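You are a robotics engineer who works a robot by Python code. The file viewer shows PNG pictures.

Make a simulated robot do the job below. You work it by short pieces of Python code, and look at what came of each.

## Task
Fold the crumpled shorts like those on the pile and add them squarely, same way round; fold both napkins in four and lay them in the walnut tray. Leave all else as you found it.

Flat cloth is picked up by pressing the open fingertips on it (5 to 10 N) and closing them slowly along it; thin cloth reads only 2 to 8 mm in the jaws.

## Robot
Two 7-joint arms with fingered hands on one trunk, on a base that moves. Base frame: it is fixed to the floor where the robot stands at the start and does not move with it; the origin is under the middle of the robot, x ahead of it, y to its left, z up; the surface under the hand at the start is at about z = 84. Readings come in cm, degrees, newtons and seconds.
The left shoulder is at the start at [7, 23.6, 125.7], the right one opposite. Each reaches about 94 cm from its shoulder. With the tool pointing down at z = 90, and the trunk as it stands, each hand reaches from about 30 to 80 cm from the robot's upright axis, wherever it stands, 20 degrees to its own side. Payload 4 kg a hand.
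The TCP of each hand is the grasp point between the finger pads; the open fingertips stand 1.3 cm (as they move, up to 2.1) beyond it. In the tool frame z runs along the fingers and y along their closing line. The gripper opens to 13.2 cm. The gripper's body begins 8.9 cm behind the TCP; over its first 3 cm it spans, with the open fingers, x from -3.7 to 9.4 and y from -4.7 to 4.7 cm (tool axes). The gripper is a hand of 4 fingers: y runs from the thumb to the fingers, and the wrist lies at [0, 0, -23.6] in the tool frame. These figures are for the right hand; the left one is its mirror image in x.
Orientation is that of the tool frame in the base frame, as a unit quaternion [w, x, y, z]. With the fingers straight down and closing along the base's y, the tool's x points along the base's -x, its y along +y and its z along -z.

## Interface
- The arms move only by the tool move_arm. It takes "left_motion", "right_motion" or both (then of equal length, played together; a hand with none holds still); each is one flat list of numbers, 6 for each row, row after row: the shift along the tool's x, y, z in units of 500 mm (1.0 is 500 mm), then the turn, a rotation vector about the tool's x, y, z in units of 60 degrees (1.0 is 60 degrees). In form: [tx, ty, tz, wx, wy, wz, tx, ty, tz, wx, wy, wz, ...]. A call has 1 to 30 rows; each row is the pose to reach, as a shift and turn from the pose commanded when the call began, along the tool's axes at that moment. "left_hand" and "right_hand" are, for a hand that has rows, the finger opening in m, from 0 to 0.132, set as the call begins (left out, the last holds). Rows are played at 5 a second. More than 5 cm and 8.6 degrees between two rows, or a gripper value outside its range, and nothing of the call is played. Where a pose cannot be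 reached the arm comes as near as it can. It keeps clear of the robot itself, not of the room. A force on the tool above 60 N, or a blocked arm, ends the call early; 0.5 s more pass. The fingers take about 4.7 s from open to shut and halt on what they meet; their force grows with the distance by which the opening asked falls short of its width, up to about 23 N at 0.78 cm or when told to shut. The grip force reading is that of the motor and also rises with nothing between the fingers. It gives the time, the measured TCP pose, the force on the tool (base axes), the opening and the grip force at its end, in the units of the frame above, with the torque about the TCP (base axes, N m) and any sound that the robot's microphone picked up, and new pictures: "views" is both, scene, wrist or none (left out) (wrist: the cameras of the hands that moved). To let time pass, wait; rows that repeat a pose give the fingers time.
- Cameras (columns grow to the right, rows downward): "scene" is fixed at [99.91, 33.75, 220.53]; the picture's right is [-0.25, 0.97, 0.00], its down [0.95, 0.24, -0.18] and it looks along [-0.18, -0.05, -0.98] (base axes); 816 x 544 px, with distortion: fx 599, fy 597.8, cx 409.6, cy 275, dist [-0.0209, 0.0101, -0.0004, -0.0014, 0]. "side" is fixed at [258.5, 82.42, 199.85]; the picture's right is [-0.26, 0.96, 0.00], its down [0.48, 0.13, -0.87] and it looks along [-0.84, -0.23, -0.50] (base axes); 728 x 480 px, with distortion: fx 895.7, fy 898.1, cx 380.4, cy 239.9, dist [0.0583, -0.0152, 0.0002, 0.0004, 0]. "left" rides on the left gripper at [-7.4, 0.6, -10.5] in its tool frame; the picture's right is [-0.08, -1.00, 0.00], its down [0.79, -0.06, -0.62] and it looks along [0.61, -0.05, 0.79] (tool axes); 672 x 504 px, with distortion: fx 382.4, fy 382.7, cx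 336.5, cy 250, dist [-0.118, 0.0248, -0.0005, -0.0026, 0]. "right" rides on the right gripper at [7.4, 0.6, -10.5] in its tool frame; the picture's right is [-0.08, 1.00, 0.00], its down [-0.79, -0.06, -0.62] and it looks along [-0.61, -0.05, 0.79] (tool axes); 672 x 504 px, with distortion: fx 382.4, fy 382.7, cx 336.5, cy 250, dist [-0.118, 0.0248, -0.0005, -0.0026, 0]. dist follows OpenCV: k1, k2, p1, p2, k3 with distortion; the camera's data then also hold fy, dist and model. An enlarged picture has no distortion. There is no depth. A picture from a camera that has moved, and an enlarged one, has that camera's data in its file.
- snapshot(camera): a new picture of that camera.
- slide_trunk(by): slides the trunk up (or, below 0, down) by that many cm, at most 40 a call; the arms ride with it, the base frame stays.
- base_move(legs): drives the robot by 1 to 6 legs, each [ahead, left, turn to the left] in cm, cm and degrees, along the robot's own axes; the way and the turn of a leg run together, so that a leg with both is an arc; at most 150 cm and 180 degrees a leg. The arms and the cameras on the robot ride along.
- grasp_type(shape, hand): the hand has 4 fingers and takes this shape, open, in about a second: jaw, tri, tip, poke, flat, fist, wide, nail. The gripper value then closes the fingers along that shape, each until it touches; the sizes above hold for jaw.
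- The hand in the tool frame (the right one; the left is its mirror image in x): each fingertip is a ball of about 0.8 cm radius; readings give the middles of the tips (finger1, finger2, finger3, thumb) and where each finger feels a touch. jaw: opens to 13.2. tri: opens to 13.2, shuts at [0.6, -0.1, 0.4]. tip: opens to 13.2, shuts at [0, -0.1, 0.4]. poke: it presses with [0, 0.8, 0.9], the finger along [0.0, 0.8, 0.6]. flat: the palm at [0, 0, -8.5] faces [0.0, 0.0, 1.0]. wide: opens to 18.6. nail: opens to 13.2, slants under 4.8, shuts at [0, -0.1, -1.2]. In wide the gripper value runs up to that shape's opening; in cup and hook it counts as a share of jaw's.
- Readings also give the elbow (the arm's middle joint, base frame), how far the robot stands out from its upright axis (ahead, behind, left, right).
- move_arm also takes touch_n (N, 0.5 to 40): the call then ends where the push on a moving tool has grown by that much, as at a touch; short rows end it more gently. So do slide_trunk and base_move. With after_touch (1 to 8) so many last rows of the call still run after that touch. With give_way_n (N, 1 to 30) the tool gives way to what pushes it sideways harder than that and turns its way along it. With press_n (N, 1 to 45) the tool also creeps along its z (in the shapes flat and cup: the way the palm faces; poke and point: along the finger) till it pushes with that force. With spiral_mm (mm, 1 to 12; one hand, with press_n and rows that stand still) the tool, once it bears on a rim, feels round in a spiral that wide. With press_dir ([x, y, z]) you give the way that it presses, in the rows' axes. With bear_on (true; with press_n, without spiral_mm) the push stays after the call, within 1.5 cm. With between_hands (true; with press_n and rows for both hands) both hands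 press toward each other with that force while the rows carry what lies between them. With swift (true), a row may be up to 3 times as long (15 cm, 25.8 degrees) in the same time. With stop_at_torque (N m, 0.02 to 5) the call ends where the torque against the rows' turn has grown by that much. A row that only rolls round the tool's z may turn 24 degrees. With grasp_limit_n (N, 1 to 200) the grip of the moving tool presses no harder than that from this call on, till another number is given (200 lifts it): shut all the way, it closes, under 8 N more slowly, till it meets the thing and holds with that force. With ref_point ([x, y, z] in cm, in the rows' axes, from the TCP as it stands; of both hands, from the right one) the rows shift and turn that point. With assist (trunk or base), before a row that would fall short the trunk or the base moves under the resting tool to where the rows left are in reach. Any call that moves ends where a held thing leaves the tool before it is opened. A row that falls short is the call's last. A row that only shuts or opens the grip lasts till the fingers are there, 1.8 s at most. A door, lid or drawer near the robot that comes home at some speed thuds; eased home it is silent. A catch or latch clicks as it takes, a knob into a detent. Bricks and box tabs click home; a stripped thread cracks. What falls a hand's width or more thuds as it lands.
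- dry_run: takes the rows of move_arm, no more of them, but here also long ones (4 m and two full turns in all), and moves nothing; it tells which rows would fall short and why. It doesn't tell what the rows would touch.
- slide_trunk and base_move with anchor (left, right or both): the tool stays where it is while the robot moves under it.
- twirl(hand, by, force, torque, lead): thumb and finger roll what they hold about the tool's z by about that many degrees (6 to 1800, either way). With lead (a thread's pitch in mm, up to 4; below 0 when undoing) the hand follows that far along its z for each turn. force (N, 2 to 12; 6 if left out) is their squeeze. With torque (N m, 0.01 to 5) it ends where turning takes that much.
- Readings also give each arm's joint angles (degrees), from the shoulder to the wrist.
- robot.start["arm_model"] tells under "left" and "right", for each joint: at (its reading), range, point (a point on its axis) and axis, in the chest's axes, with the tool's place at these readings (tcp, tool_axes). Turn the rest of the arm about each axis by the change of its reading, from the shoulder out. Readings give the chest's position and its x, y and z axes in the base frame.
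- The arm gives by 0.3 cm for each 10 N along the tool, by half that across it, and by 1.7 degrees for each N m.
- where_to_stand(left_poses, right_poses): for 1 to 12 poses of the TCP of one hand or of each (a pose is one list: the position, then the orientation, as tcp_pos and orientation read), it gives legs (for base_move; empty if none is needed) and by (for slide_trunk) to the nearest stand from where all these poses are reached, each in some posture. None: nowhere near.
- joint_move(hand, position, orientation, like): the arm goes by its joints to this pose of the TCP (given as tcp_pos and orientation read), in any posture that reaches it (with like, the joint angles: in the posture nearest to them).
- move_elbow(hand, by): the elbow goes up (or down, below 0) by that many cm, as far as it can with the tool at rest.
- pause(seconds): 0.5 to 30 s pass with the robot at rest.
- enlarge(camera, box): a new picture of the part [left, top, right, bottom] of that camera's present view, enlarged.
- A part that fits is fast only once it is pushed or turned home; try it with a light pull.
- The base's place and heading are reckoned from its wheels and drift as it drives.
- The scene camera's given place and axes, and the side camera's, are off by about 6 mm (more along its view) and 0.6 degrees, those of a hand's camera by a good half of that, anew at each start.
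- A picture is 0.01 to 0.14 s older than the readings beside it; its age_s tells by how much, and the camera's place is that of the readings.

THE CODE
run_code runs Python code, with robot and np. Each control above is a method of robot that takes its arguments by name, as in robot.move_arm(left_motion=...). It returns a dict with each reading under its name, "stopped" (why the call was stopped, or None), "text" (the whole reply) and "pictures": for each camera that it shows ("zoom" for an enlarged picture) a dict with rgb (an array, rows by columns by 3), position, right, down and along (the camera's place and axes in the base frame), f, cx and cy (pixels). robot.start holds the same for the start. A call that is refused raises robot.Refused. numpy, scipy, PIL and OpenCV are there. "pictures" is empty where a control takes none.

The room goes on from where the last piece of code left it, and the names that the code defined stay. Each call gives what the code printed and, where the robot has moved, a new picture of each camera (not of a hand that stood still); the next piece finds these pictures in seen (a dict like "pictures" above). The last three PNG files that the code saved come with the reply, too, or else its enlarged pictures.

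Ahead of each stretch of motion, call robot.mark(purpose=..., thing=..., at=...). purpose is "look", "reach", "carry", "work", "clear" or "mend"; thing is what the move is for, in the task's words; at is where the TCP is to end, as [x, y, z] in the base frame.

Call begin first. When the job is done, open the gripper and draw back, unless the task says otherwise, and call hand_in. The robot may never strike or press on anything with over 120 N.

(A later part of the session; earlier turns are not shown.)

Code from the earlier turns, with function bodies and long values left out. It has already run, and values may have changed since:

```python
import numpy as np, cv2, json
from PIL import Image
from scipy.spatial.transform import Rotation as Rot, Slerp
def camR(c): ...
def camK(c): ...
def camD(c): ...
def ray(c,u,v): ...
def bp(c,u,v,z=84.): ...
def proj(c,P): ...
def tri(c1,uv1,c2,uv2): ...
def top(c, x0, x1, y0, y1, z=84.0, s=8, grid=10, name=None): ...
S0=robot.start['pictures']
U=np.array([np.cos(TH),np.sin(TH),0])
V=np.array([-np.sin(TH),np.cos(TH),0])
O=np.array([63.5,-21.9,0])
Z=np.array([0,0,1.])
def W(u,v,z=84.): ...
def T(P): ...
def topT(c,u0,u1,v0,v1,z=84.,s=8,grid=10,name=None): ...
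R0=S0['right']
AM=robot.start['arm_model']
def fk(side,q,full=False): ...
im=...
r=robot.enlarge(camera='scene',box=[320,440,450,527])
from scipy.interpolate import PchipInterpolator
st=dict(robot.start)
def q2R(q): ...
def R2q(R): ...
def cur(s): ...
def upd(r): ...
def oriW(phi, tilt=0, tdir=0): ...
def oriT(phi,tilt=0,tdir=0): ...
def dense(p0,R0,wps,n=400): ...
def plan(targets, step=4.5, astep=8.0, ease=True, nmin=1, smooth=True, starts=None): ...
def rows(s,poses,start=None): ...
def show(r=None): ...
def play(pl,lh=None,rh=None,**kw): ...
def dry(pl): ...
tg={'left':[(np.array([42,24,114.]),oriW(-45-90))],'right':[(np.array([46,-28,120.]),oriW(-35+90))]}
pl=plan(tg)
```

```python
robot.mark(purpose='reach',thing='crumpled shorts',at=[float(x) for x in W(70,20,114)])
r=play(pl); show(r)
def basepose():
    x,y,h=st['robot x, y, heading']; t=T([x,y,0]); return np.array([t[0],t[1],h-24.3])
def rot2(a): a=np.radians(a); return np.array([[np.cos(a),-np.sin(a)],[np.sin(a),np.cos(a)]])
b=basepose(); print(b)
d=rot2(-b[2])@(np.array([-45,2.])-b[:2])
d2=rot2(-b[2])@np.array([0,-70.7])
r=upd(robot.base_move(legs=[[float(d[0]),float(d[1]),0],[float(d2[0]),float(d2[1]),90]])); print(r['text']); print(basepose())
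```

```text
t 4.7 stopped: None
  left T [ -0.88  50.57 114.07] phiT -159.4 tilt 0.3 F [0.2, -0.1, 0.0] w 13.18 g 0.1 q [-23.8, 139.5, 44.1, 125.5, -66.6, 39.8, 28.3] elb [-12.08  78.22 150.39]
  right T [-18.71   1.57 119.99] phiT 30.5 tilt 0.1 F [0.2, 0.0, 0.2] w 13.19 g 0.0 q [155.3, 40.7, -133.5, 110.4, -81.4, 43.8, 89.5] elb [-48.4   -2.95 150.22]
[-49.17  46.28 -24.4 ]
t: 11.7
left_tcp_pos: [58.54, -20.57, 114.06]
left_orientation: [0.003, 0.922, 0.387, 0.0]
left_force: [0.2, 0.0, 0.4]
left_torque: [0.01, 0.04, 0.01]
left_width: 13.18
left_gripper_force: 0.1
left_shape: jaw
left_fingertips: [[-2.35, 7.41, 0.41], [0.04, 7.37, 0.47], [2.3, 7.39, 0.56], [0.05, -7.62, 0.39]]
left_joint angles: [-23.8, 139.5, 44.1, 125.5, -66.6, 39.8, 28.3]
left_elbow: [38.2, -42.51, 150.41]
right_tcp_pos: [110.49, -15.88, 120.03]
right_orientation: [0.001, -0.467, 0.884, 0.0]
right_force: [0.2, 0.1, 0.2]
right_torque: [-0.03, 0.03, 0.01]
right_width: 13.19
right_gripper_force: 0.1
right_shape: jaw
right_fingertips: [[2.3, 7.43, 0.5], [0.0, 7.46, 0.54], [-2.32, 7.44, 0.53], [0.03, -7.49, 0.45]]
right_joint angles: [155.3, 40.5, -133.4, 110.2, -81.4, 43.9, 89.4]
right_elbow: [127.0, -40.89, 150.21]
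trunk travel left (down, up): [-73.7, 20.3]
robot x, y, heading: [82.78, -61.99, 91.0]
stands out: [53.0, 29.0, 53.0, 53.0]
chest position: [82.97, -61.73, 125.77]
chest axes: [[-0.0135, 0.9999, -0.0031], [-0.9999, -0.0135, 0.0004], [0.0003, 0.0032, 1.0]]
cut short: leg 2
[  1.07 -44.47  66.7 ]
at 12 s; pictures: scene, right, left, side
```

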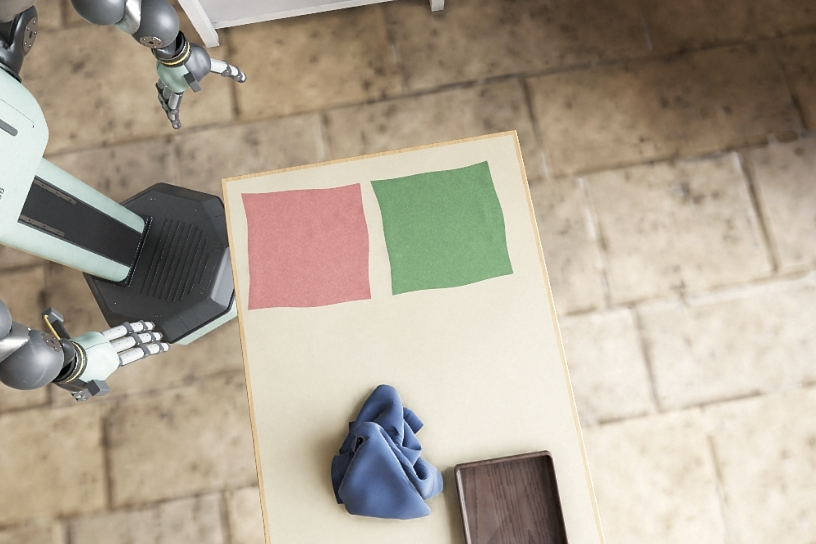

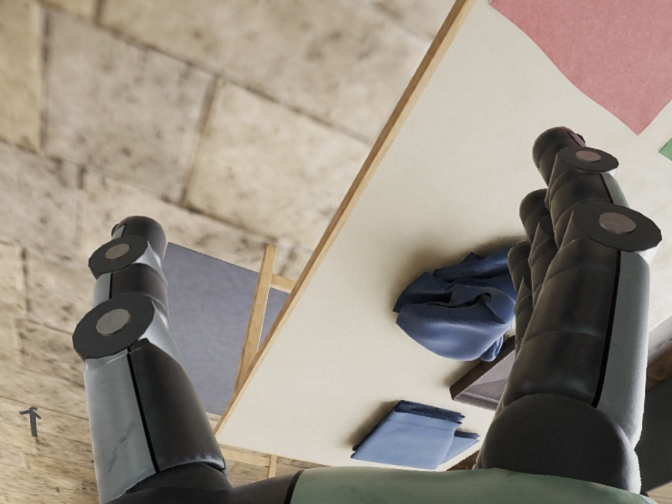

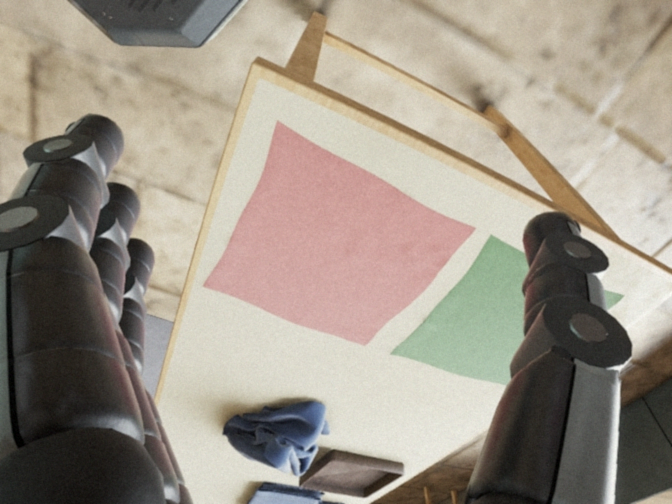

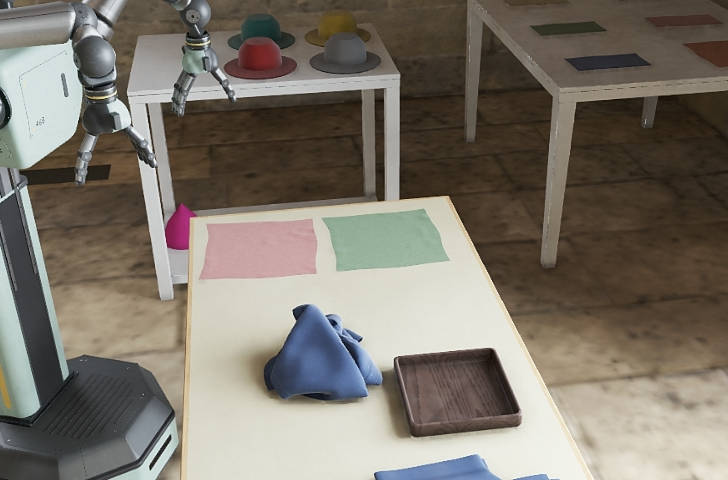

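```python
S1=dict(seen); c=S1['right']
print('far corner',T(bp(c,215,440)),'leg foot',T(bp(c,270,245,z=0)),'mat',T(bp(c,170,243,z=0)),T(bp(c,240,415,z=0)))
print('near leg', T(bp(S1['left'],318,13,z=0)))
for p in [(352,455),(400,401),(462,412),(478,435)]: print(T(bp(c,*p,z=86)))
r=robot.enlarge(camera='right',box=[340,370,500,490]); Image.fromarray(r['pictures']['zoom']['rgb'][::-1,::-1]).save('a.png')
r=robot.enlarge(camera='right',box=[380,235,560,370]); Image.fromarray(r['pictures']['zoom']['rgb'][::-1,::-1]).save('b.png')
r=robot.enlarge(camera='right',box=[90,220,400,480]); Image.fromarray(r['pictures']['zoom']['rgb'][::-1,::-1]).save('c.png')
```

```text
far corner [144.81  -0.13  84.  ] leg foot [140.79   2.61   0.  ] mat [159.77 -37.1    0.  ] [288.78  35.95   0.  ]
near leg [ 1.77 -0.35  0.  ]
[131.3   34.78  86.  ]
[101.51  30.66  86.  ]
[99.62 46.99 86.  ]
[107.46  59.    86.  ]
at 12 s; pictures: a.png, b.png, c.png
```

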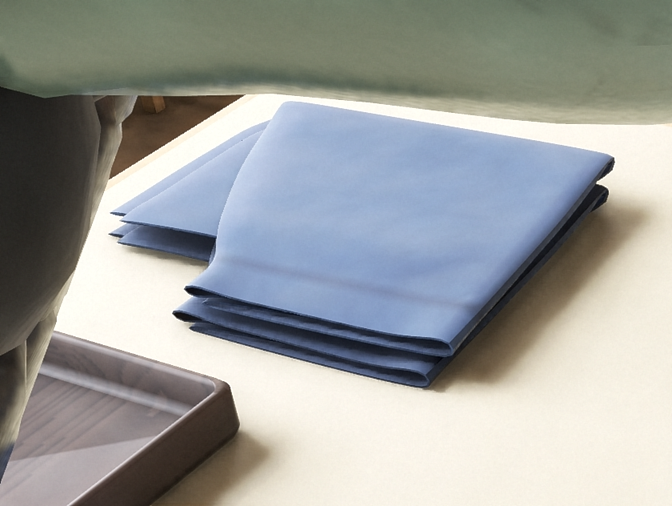

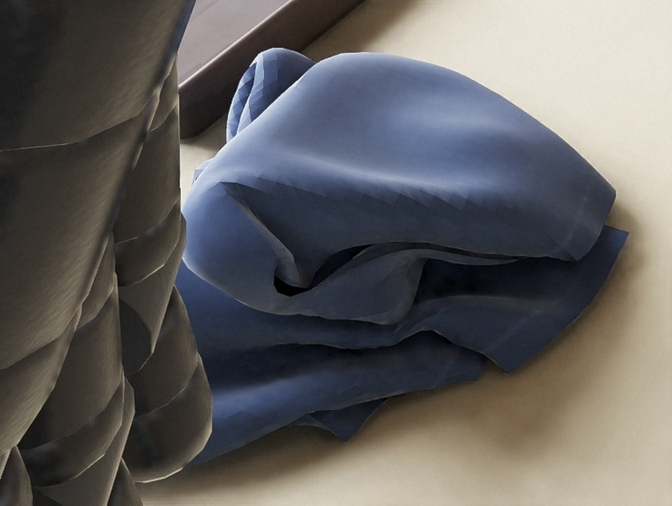

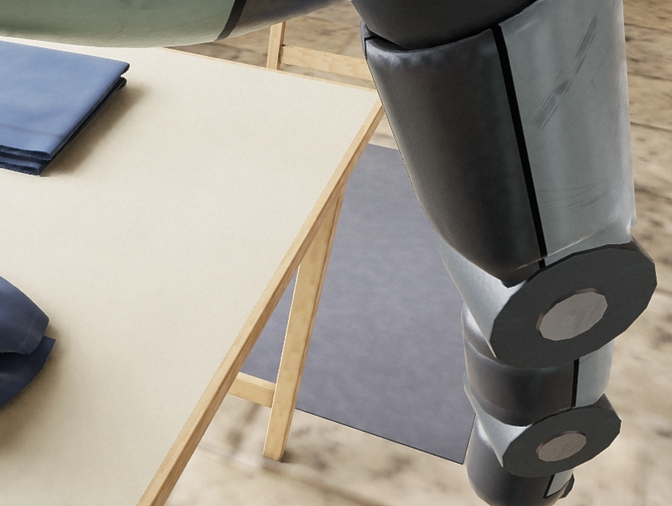

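```python
def leg_to(b,goal):
    th=goal[2]-b[2]; d=rot2(-b[2])@(np.array(goal[:2])-b[:2])
    a=np.radians(th); k=1 if abs(a)<1e-6 else (a/2)/np.sin(a/2)
    w=rot2(-th/2)@d*k
    return [float(w[0]),float(w[1]),float(th)]
lg=leg_to(basepose(),[72,-29,90]); print(lg)
r=upd(robot.base_move(legs=[lg])); show(r); print(basepose(), r['text'][-200:])
```

```text
[29.679734864163077, -66.79964619687637, 23.299999999999997]
t 16.1 stopped: None
  left T [ 49.94  12.63 114.09] phiT -45.2 tilt 0.3 F [-0.1, 0.1, 0.1] w 13.18 g 0.0 q [-23.7, 139.5, 44.1, 125.5, -66.6, 39.8, 28.3] elb [ 29.32  -8.95 150.39]
  right T [101.95  16.53 120.06] phiT 144.8 tilt 0.1 F [0.1, 0.1, 0.3] w 13.19 g 0.0 q [155.3, 40.6, -133.4, 110.2, -81.4, 43.9, 89.4] elb [118.15  -8.81 150.21]
[ 73.89 -29.23  90.4 ] eading: [142.87, -18.13, 114.7]
stands out: [53.0, 29.0, 53.0, 53.0]
chest position: [142.6, -17.91, 125.78]
chest axes: [[-0.4101, 0.9121, -0.003], [-0.9121, -0.4101, 0.0004], [-0.0009, 0.0029, 1.0]]
at 16 s; pictures: scene, right, left, side
```

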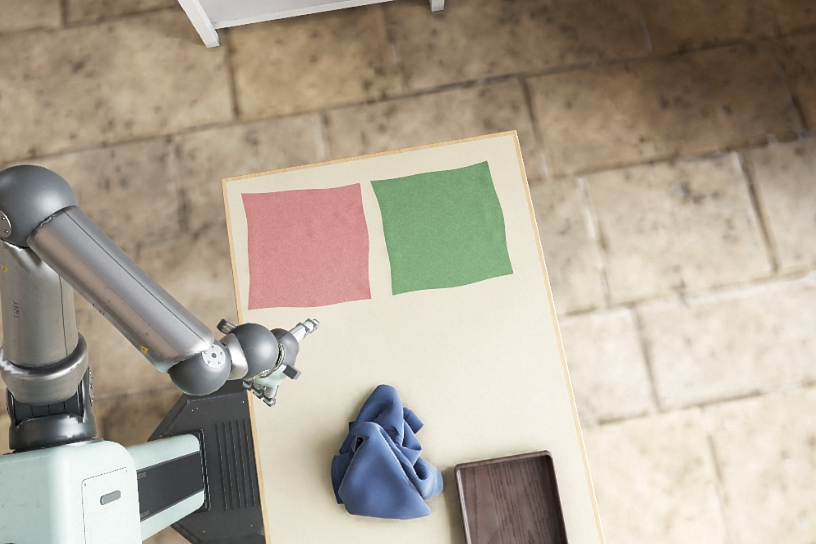

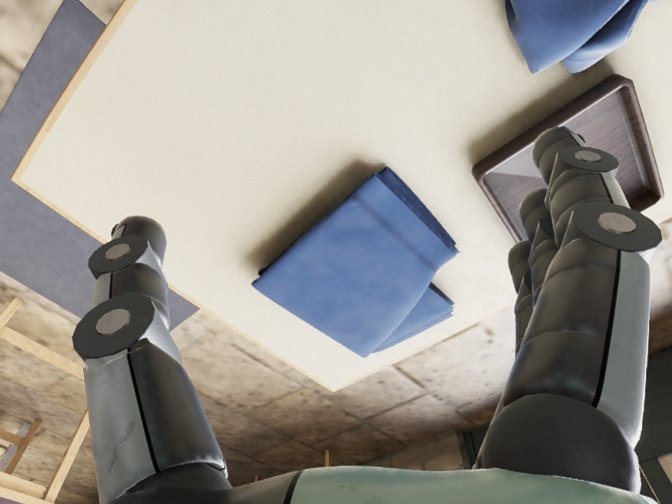

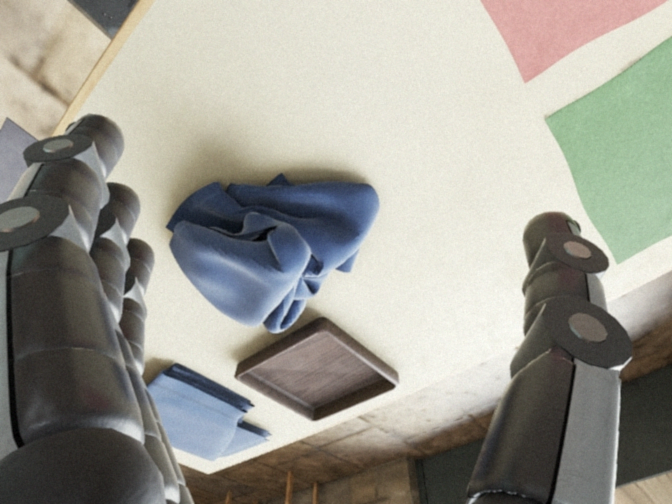

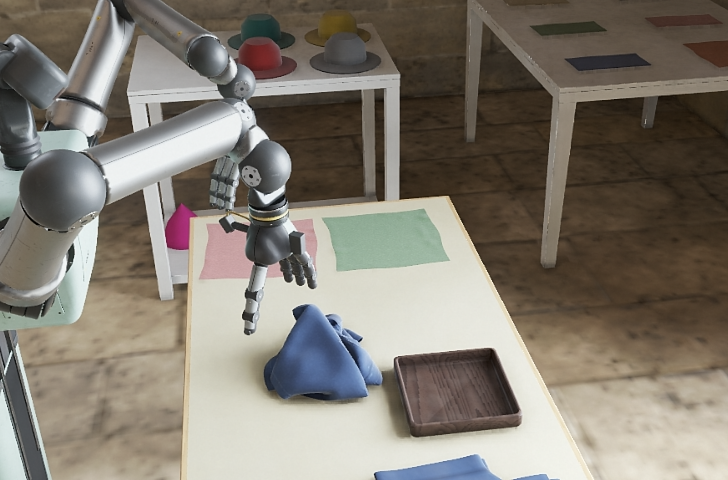

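```python
S2=dict(seen)
def zoom(cam,box,name=None,flip=False,up=1):
    r=robot.enlarge(camera=cam,box=[int(b) for b in box]); c=r['pictures']['zoom']
    im=c['rgb'][::-1,::-1] if flip else c['rgb']
    if name: Image.fromarray(np.ascontiguousarray(im)).resize((im.shape[1]*up,im.shape[0]*up),Image.BICUBIC).save(name)
    return c
zr=zoom('right',[220,155,490,365],'a.png',up=2)
zl=zoom('left',[130,350,290,470],'b.png',up=2)
print({k:v for k,v in zr.items() if k!='rgb'})
topT(zr,95,145,20,72,z=87.5,s=16,grid=5,name='c.png')
```

```text
{'position': array([147.67,  27.88, 130.52]), 'right': array([-0.96,  0.26, -0.  ]), 'down': array([0.21, 0.76, 0.62]), 'along': array([ 0.16,  0.6 , -0.79]), 'f': 893.2, 'cx': 288.9, 'cy': 228.1, 'age_s': 0.02}
at 16 s; pictures: a.png, b.png, c.png
```

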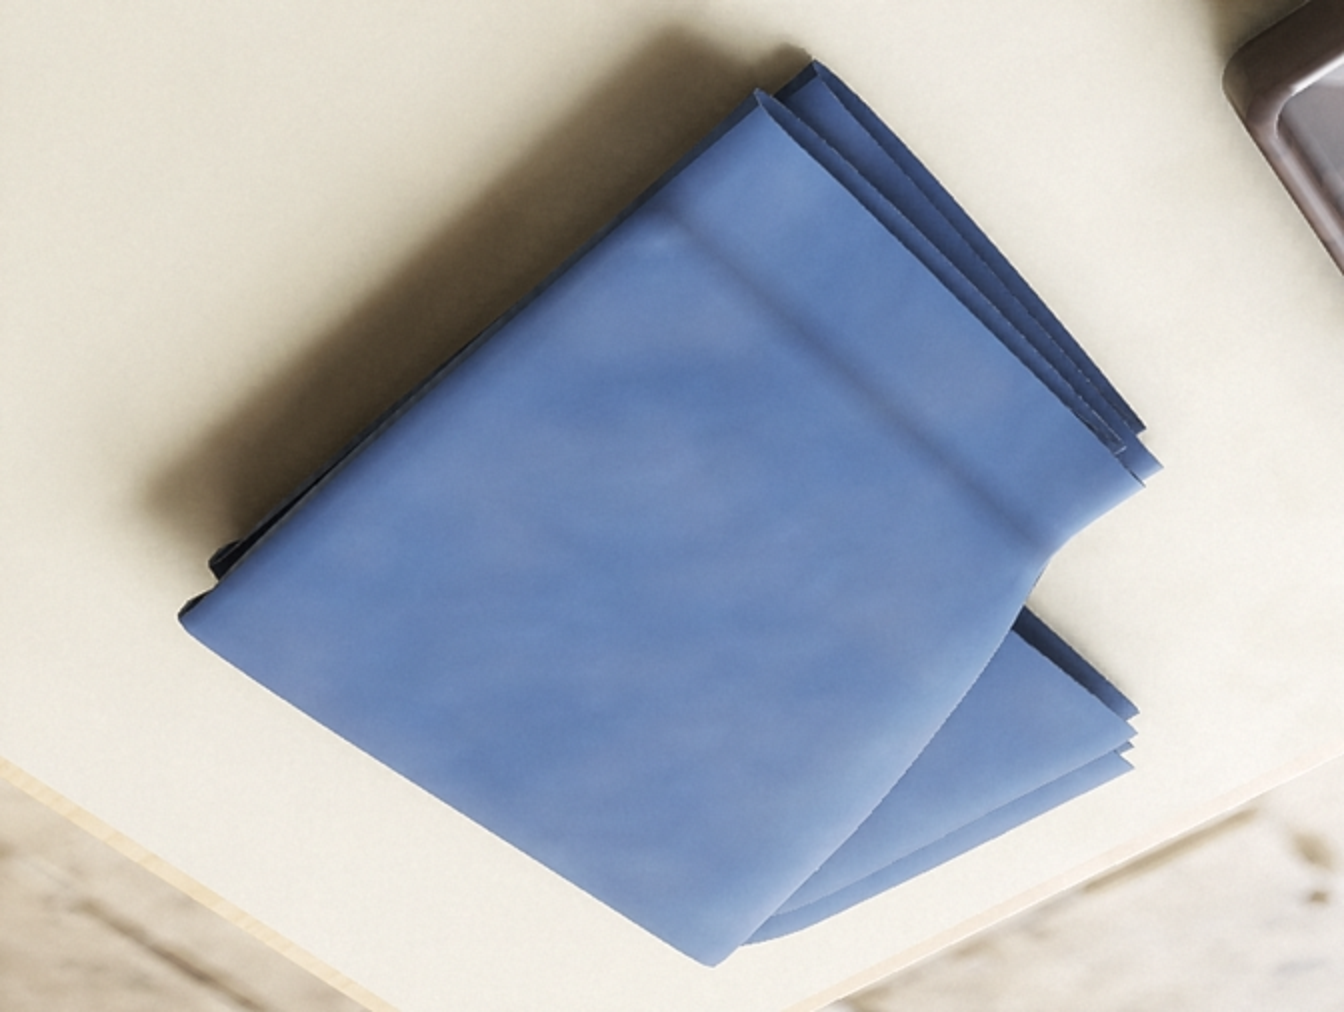

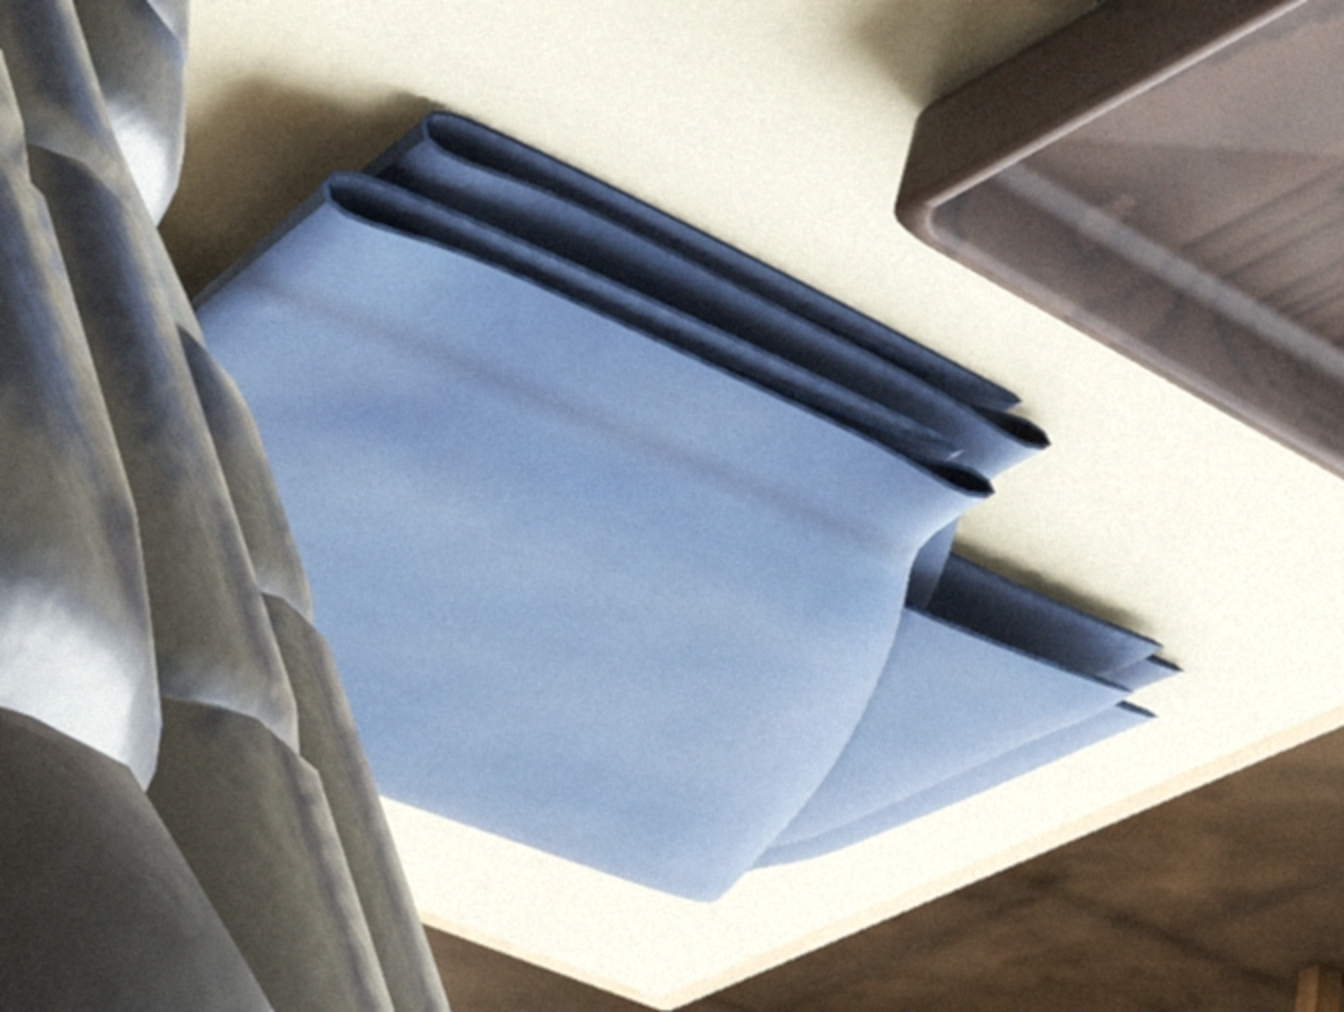

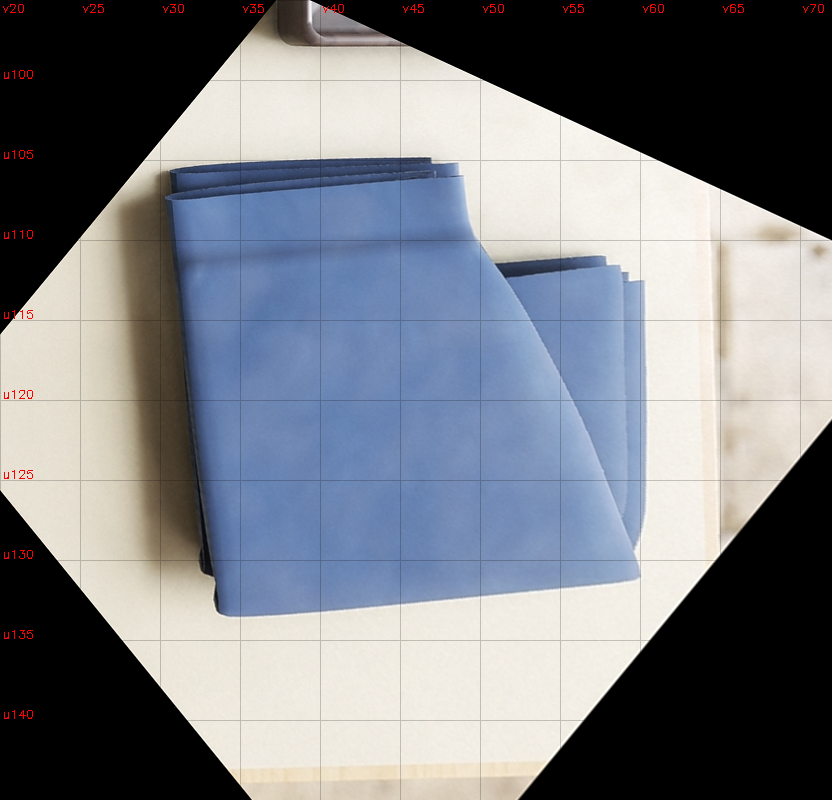

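```python
zl2=zoom('left',[155,160,395,340],'a.png',flip=True,up=2)
zs=zoom('scene',[305,375,470,530],'b.png',up=2)
zd=zoom('side',[255,295,395,410],'c.png',up=2)
```

```text
at 16 s; pictures: a.png, b.png, c.png
```

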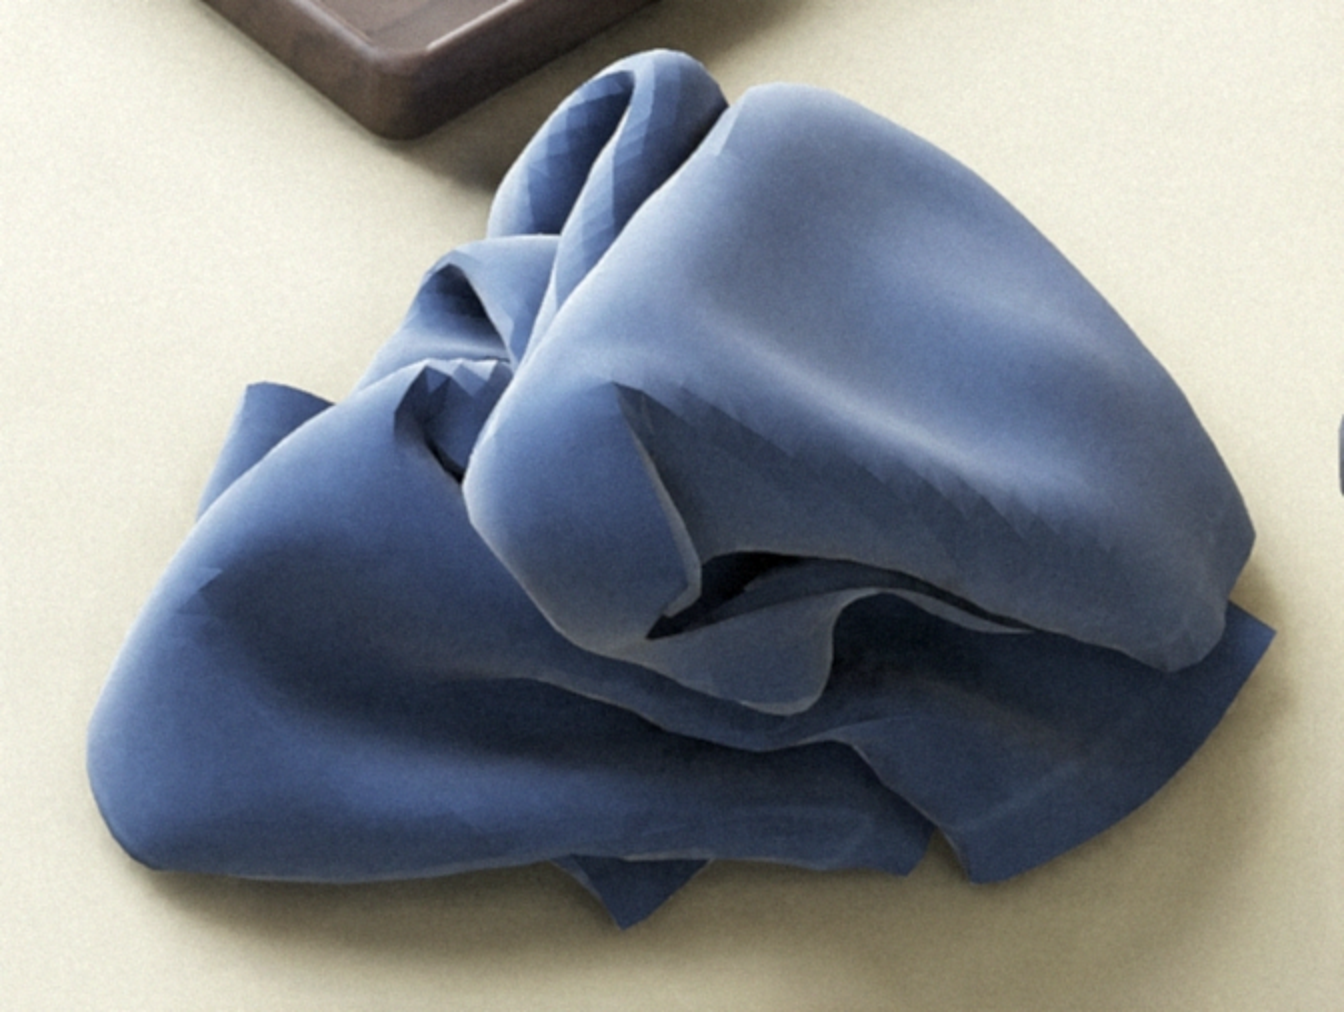

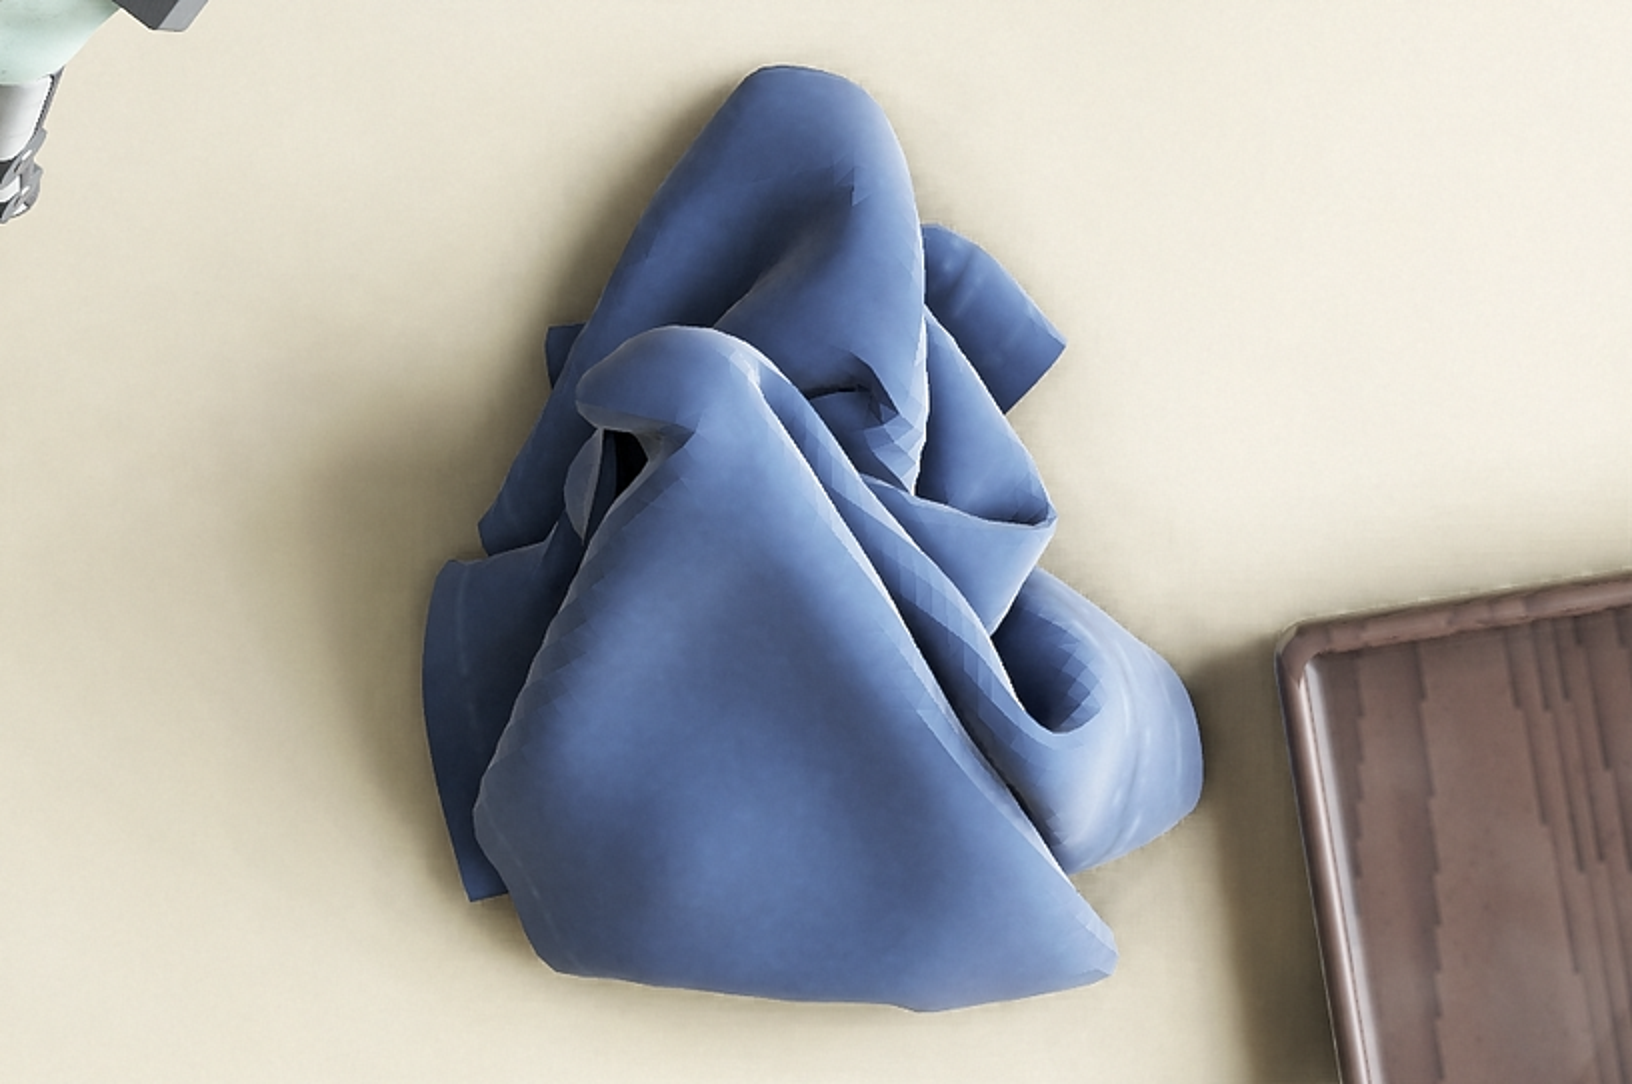

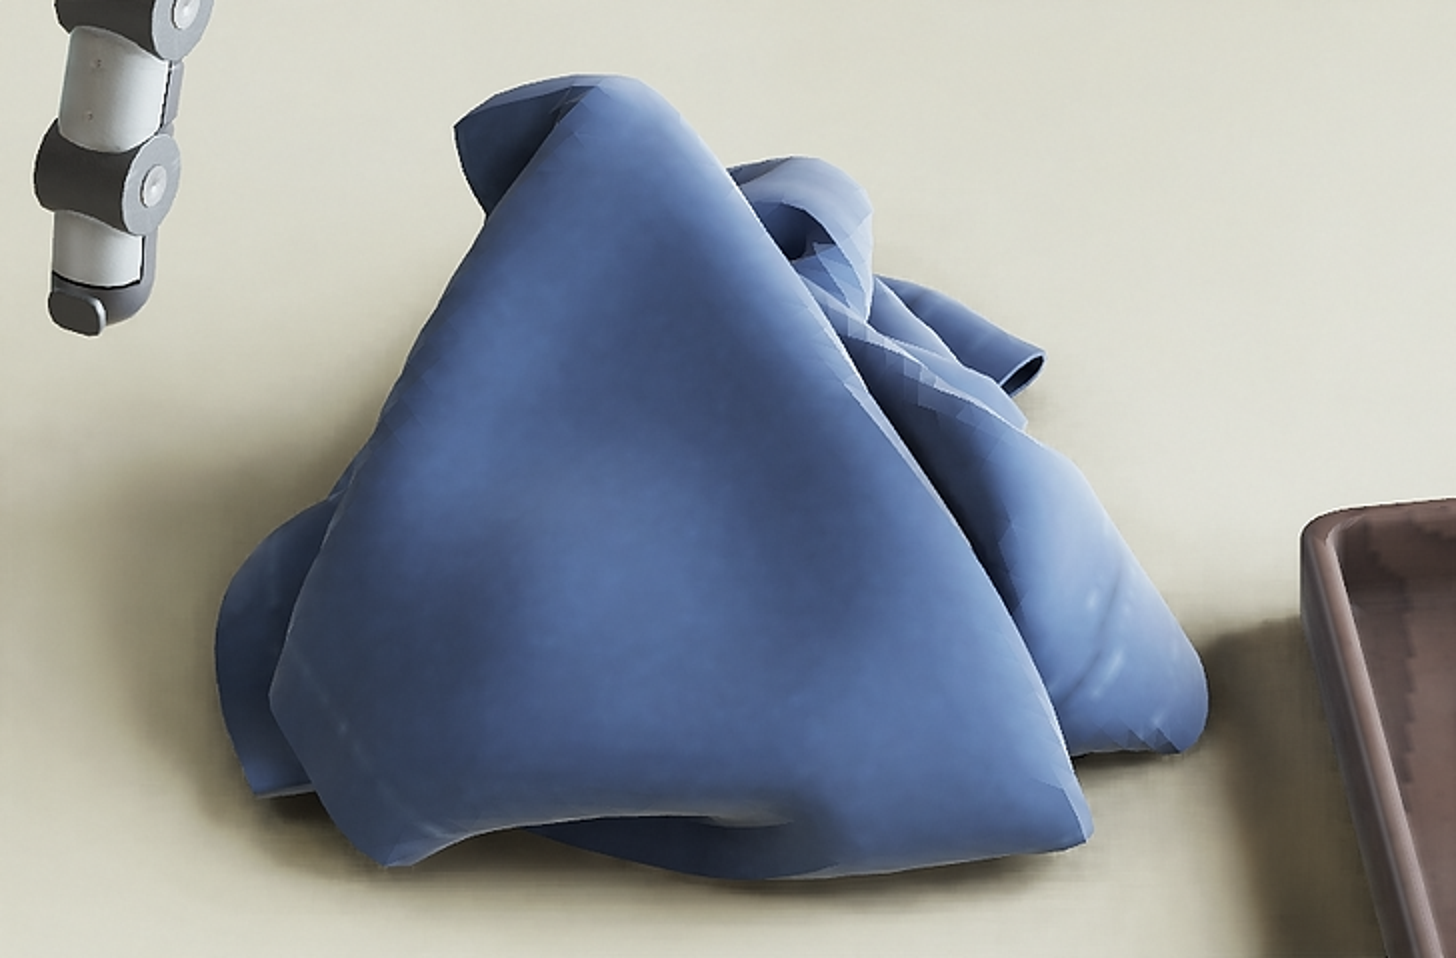

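```python
from scipy.optimize import least_squares
def refine(c,uv,w=3):
    g=cv2.cvtColor(np.ascontiguousarray(c['rgb']),cv2.COLOR_RGB2LAB).astype(np.float32)
    x,y=int(uv[0]),int(uv[1]); pch=g[max(y-6,0):y+7,max(x-6,0):x+7].reshape(-1,3)
    vt=np.linalg.svd(pch-pch.mean(0),full_matrices=False)[2][0]
    gg=np.ascontiguousarray(g@vt).astype(np.float32)
    p=cv2.cornerSubPix(gg,np.array([[uv]],np.float32),(w,w),(-1,-1),(3,40,0.01))[0,0]
    return p if np.linalg.norm(p-np.array(uv))<2.2 else np.array(uv,float)
OBS=[] # (camname, station, cam, pointname, uv, sigma)
def addobs(cn,stn,c,d,ref=True,sig=0.8):
    c={k:v for k,v in c.items()}
    for n,uv in d.items():
        p=refine(c,uv) if ref else np.array(uv,float)
        OBS.append((cn,stn,c,n,p,sig))
addobs('scene',0,S0['scene'],dict(C00=(222,178),C01=(517,130),p1=(242,193),p2=(360,183),p3=(371,298),p4=(249,309),g1=(371,180),g2=(487,161),g3=(513,273),g4=(392,295)))
addobs('side',0,S0['side'],dict(C00=(190,218),C01=(449,196),p1=(207,224),p2=(313,219),p3=(317,273),p4=(200,279),g1=(322,218),g2=(425,209),g3=(450,260),g4=(337,271)))
addobs('right',0,S0['right'],dict(C00=(22,263),p2=(416,148),p3=(495,376),p4=(268,432),g1=(452,128)),sig=1.2)
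addobs('left',0,S0['left'],dict(C01=(362,75)),sig=2)
addobs('left',1,S1['left'],dict(p1=(277,121),p2=(475,229),p3=(367,345),p4=(204,286),g1=(491,235),g4=(390,352),g2=(624,295)),sig=1.2)
addobs('right',1,S1['right'],dict(p3=(640,135),g4=(660,150),C10=(215,440)),sig=1.5)
addobs('left',2,S2['left'],dict(p3=(527,83),g4=(545,117),g3=(618,264)),sig=1.2)
addobs('right',2,S2['right'],dict(C10=(11,179),C11=(333,392)),sig=1.2)
def h(p): return (p[0]/2-0.25,p[1]/2-0.25)
def hf(p,c): return (c['rgb'].shape[1]-1-(p[0]/2-0.25),c['rgb'].shape[0]-1-(p[1]/2-0.25))
addobs('right',2,zr,dict(pw1=h((1145,484)),pw2=h((1163,466)),pw3=h((1146,429)),ph1=h((1135,769)),ph2=h((1138,733)),ph3=h((1139,712))),ref=False,sig=1.5)
addobs('left',2,zl,dict(pw1=h((995,491)),pw2=h((1050,444)),pw3=h((1021,400)),ph1=h((1157,715)),ph2=h((1131,690)),ph3=h((1162,645)),C11=h((668,1008))),ref=False,sig=2)
addobs('scene',0,zs,dict(sA=h((1067,345)),sB=h((471,902)),sC=h((548,327))),ref=False,sig=2)
addobs('side',0,zd,dict(sA=h((1045,355)),sB=h((257,797))),ref=False,sig=2)
addobs('left',2,zl2,dict(sA=hf((247,383),zl2),sB=hf((1277,631),zl2),sC=hf((623,929),zl2)),ref=False,sig=2)
STN={0:np.array([0,0.]),1:np.array([82.78,-61.99]),2:np.array([142.87,-18.13])}
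CAL={}
def adj(c,cn,stn,par):
    # camera in the world (= start) frame
    R=camR(c); p=np.array(c['position'],float); e=par['cam'][cn]
    p=p+R.T@e[:3]; R=Rot.from_rotvec(np.radians(e[3:])).as_matrix()@R
    if cn in('left','right') and stn:
        o=par['stn'][stn]; Q=Rot.from_rotvec([0,0,np.radians(o[2])]).as_matrix(); cc=np.r_[STN[stn],0]
        p=Q@(p-cc)+cc+np.r_[o[:2],0]; R=R@Q.T
    d=dict(c); d.update(position=p,right=R[0],down=R[1],along=R[2]); return d
ZT=[84.,1.0]
def BA(verbose=True):
    names=sorted({o[3] for o in OBS}); cams=['scene','side','left','right']; stns=[s for s in STN if s]
    P0=[]
    for n in names:
        o=[o for o in OBS if o[3]==n][0]; P0.append(bp(o[2],*o[4],z=84.5))
    def unpack(x):
        par={'cam':{c:x[6*i:6*i+6] for i,c in enumerate(cams)},'stn':{s:x[24+3*i:27+3*i] for i,s in enumerate(stns)}}
        k=24+3*len(stns); par['zt']=x[k]; par['P']={n:x[k+1+3*i:k+4+3*i] for i,n in enumerate(names)}; return par
    def res(x):
        par=unpack(x); r=[]
        for cn,stn,c,n,uv,sg in OBS: r+=list((proj(adj(c,cn,stn,par),par['P'][n])[0]-uv)/sg)
        for c in cams:
            k=1 if c in('scene','side') else 0.6
            r+=list(par['cam'][c]/(k*np.array([.6,.6,1.0,.6,.6,.6])))
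        for s in stns: r+=list(par['stn'][s]/np.array([4,4,3.]))
        r.append((par['zt']-ZT[0])/ZT[1])
        for n in names:
            if n[0]=='C': r.append((par['P'][n][2]-par['zt'])/0.15)
            elif n[0] in 'pg' and n[1].isdigit(): r.append((par['P'][n][2]-par['zt']-0.1)/0.1)
        return np.array(r)
    x0=np.r_[np.zeros(24+3*len(stns)),84,np.ravel(P0)]
    so=least_squares(res,x0,loss='soft_l1',x_scale='jac'); par=unpack(so.x); CAL.update(par)
    if verbose:
        print('zt',par['zt']); print(par['cam']); print(par['stn'])
        rr=res(so.x)[:2*len(OBS)].reshape(-1,2)
        print('rms',np.sqrt((rr**2).mean()),[(o[0],o[1],o[3],e.round(1)) for o,e in zip(OBS,rr) if np.abs(e).max()>1.5])
        for n in names: print(n,T(par['P'][n]))
BA()
```

```text
zt 83.77172649879215
{'scene': array([-0.06,  0.15, -0.03,  0.41,  0.36,  0.3 ]), 'side': array([ 0.26, -0.01, -0.14, -0.  , -0.26, -0.42]), 'left': array([-0.15, -0.01,  0.35,  0.71,  0.14,  0.12]), 'right': array([-0.04,  0.06, -0.33,  0.1 ,  0.27, -0.43])}
{1: array([-1.51,  2.03, -0.77]), 2: array([-2.19,  1.05, -0.35])}
rms 0.3329096769670948 []
C00 [ 1.24 -1.52 83.72]
C01 [ 0.76 70.33 83.78]
C10 [147.65  -0.47  83.76]
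C11 [147.    71.39  83.74]
g1 [ 7.75 33.41 83.84]
g2 [ 7.45 61.83 83.9 ]
g3 [35.52 62.66 83.87]
g4 [35.8  34.15 83.91]
p1 [ 5.57  2.62 83.84]
p2 [ 7.81 30.94 83.86]
p3 [35.77 29.38 83.87]
p4 [33.79  0.98 83.93]
ph1 [112.73  64.33  85.61]
ph2 [111.55  62.3   85.93]
ph3 [111.53  63.15  84.32]
pw1 [105.49  51.97  86.1 ]
pw2 [104.99  53.08  84.52]
pw3 [104.76  51.76  83.95]
sA [65.74 36.46 85.43]
sB [79.3  15.4  84.82]
sC [62.52 20.21 84.23]
at 16 s; pictures: none, as the robot has not moved
```

```python
CUR={'stn':2}
def w2o(P,stn=None,vec=False):
    stn=CUR['stn'] if stn is None else stn
    o=CAL['stn'][stn]; Q=Rot.from_rotvec([0,0,np.radians(o[2])]).as_matrix(); cc=np.r_[STN[stn],0]
    P=np.asarray(P,float)
    return P@Q if vec else (P-cc-np.r_[o[:2],0])@Q+cc
def fix(c,cn,stn=None):
    stn=CUR['stn'] if stn is None else stn
    d=adj(c,cn,stn,CAL)
    d['position']=w2o(d['position'])
    for k in('right','down','along'): d[k]=w2o(d[k],vec=True)
    return d
C00w=CAL['P']['C00'].copy(); C10w=CAL['P']['C10'].copy()
def setframe():
    global O,U,V,THd
    O=w2o(C00w); O[2]=0; U=w2o(C10w)-w2o(C00w); U[2]=0; U/=np.linalg.norm(U); V=np.cross(Z,U); THd=np.degrees(np.arctan2(U[1],U[0]))
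setframe(); print(O,THd)
def oriT(phi,tilt=0,tdir=0): return oriW(phi+THd,tilt,tdir+THd)
def basepose():
    x,y,h=st['robot x, y, heading']; t=T([x,y,0]); return np.array([t[0],t[1],h-THd])
def show(r=None):
    r=r or st
    print('t',r.get('t'),'stopped:',r.get('stopped'),'base',basepose(),'chest z',st['chest position'][2])
    for s in ('left','right'):
        P,R=cur(s); y=R[:,1]
        print(' ',s,'T',T(P),'phiT %.1f'%(np.degrees(np.arctan2(y[1],y[0]))-THd),'tilt %.1f'%np.degrees(np.arccos(np.clip(-R[2,2],-1,1))),'F',st[s+'_force'],'w',st[s+'_width'],'g',st[s+'_gripper_force'],'q',st[s+'_joint angles'],'elb',T(st[s+'_elbow']))
show()
for n in CAL['P']: print(n,T(w2o(CAL['P'][n])),end='; ')
print()
def triN(*ob):
    A=np.zeros((3,3));b=np.zeros(3)
    for c,uv in ob:
        d=ray(c,*uv);M=np.eye(3)-np.outer(d,d);A+=M;b+=M@np.array(c['position'])
    P=np.linalg.solve(A,b)
    e=[np.linalg.norm(np.cross(P-np.array(c['position']),ray(c,*uv))) for c,uv in ob]
    return T(P),np.round(e,2)
fs,fd,fl=fix(zs,'scene'),fix(zd,'side'),fix(zl2,'left')
print('A',triN((fs,h((1067,345))),(fd,h((1045,355))),(fl,hf((247,383),fl))))
print('foldtip',triN((fs,h((1055,520))),(fd,h((1025,425))),(fl,hf((455,250),fl))))
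print('kink',triN((fs,h((870,375))),(fl,hf((415,390),fl))))
print('peak',triN((fs,h((690,430))),(fd,h((590,90))),(fl,hf((615,385),fl))))
print('tab end',T(bp(fs,*h((935,225)),z=84.8)),T(bp(fs,*h((1008,412)),z=84.8)))
print('waist2',T(bp(fs,*h((1200,800)),z=84.5)),triN((fs,h((1195,820))),(fd,h((1185,750)))))
a=topT(fs,50,88,10,46,z=85,s=26,grid=2,name='a.png')
fs0=fix(S0['scene'],'scene'); fd0=fix(S0['side'],'side',0)
for p in [(454,465),(549,451)]: print('tray',T(bp(fs0,*p,z=87.3)))
```

```text
[ 67.48 -24.29   0.  ] 25.063814604259104
t 16.1 stopped: None base [ 70.9  -26.36  89.64] chest z 125.78
  left T [ 47.51  15.81 114.09] phiT -46.0 tilt 0.3 F [-0.1, 0.1, 0.1] w 13.18 g 0.0 q [-23.7, 139.5, 44.1, 125.5, -66.6, 39.8, 28.3] elb [ 26.6   -5.49 150.39]
  right T [ 99.57  19.02 120.06] phiT 144.1 tilt 0.1 F [0.1, 0.1, 0.3] w 13.19 g 0.0 q [155.3, 40.6, -133.4, 110.2, -81.4, 43.9, 89.4] elb [115.43  -6.54 150.21]
C00 [ 0.    0.   83.72]; C01 [ 0.03 71.84 83.78]; C10 [146.41  -0.    83.76]; C11 [146.28  71.87  83.74]; g1 [ 6.76 34.88 83.84]; g2 [ 6.66 63.3  83.9 ]; g3 [34.73 63.93 83.87]; g4 [34.81 35.41 83.91]; p1 [ 4.36  4.1  83.84]; p2 [ 6.8  32.41 83.86]; p3 [34.75 30.65 83.87]; p4 [32.56  2.27 83.93]; ph1 [111.96  65.05  85.61]; ph2 [110.77  63.03  85.93]; ph3 [110.74  63.88  84.32]; pw1 [104.62  52.74  86.1 ]; pw2 [104.14  53.86  84.52]; pw3 [103.89  52.53  83.95]; sA [64.77 37.51 85.43]; sB [78.18 16.36 84.82]; sC [61.43 21.29 84.23]; 
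A (array([64.77, 37.52, 85.43]), array([0.04, 0.06, 0.04]))
foldtip (array([70.1 , 36.14, 87.43]), array([0.38, 0.14, 0.33]))
kink (array([64.31, 31.39, 90.69]), array([0.12, 0.12]))
peak (array([64.6 , 26.2 , 94.91]), array([0.04, 0.05, 0.07]))
tab end [60.4  34.06 84.8 ] [66.51 35.34 84.8 ]
waist2 [79.15 39.2  84.5 ] (array([79.72, 38.74, 84.3 ]), array([0.2, 0.2]))
tray [74.11 42.43 87.3 ]
tray [74.83 63.1  87.3 ]
at 16 s; pictures: a.png
```

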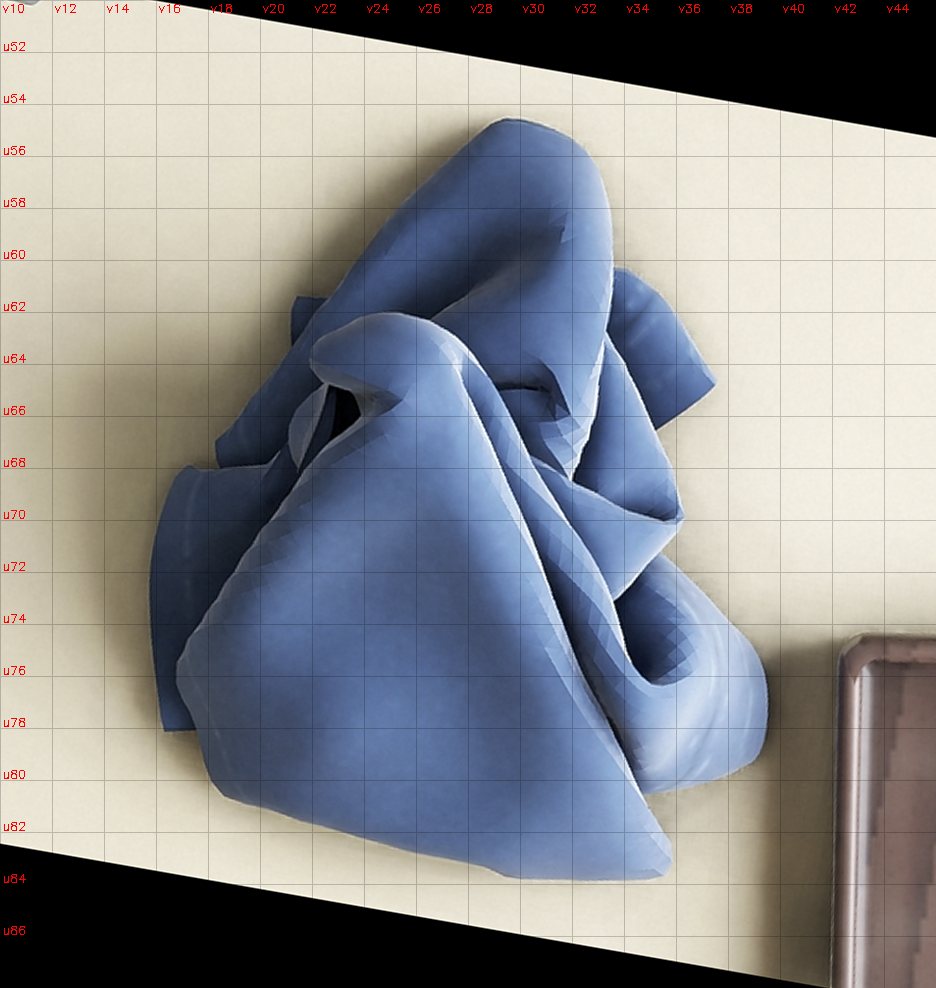

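```python
def LP(x): return [float(v) for v in x]
tg={'right':[(W(76,32,108),oriT(75)),(W(64.5,36.3,95),oriT(33))]}
pl=plan(tg); d=dry(pl)
if 'every row' in d['text']:
    robot.mark(purpose='reach',thing='waistband corner of the shorts',at=LP(W(64.5,36.3,85)))
    r=play(pl,rh=4.4); show(r); print(st['right_fingertips'])
```

```text
15 rows; right hand would fall short: row 11, 12, 13, 14, 15 (row 11: joint 5, 7 at its end (1 is at the shoulder); short by 3.3 cm and 8.0 degrees; another posture of the arm reaches the last pose; with assist the robot looks for a place from which the rows are in reach)
right fingertips at the last pose, as now bent (base frame): [[112.4, 43.4, 94.6], [114.3, 42.2, 94.6], [116.3, 41.0, 94.6], [106.4, 29.5, 94.7]]
at 16 s; pictures: scene, side
```

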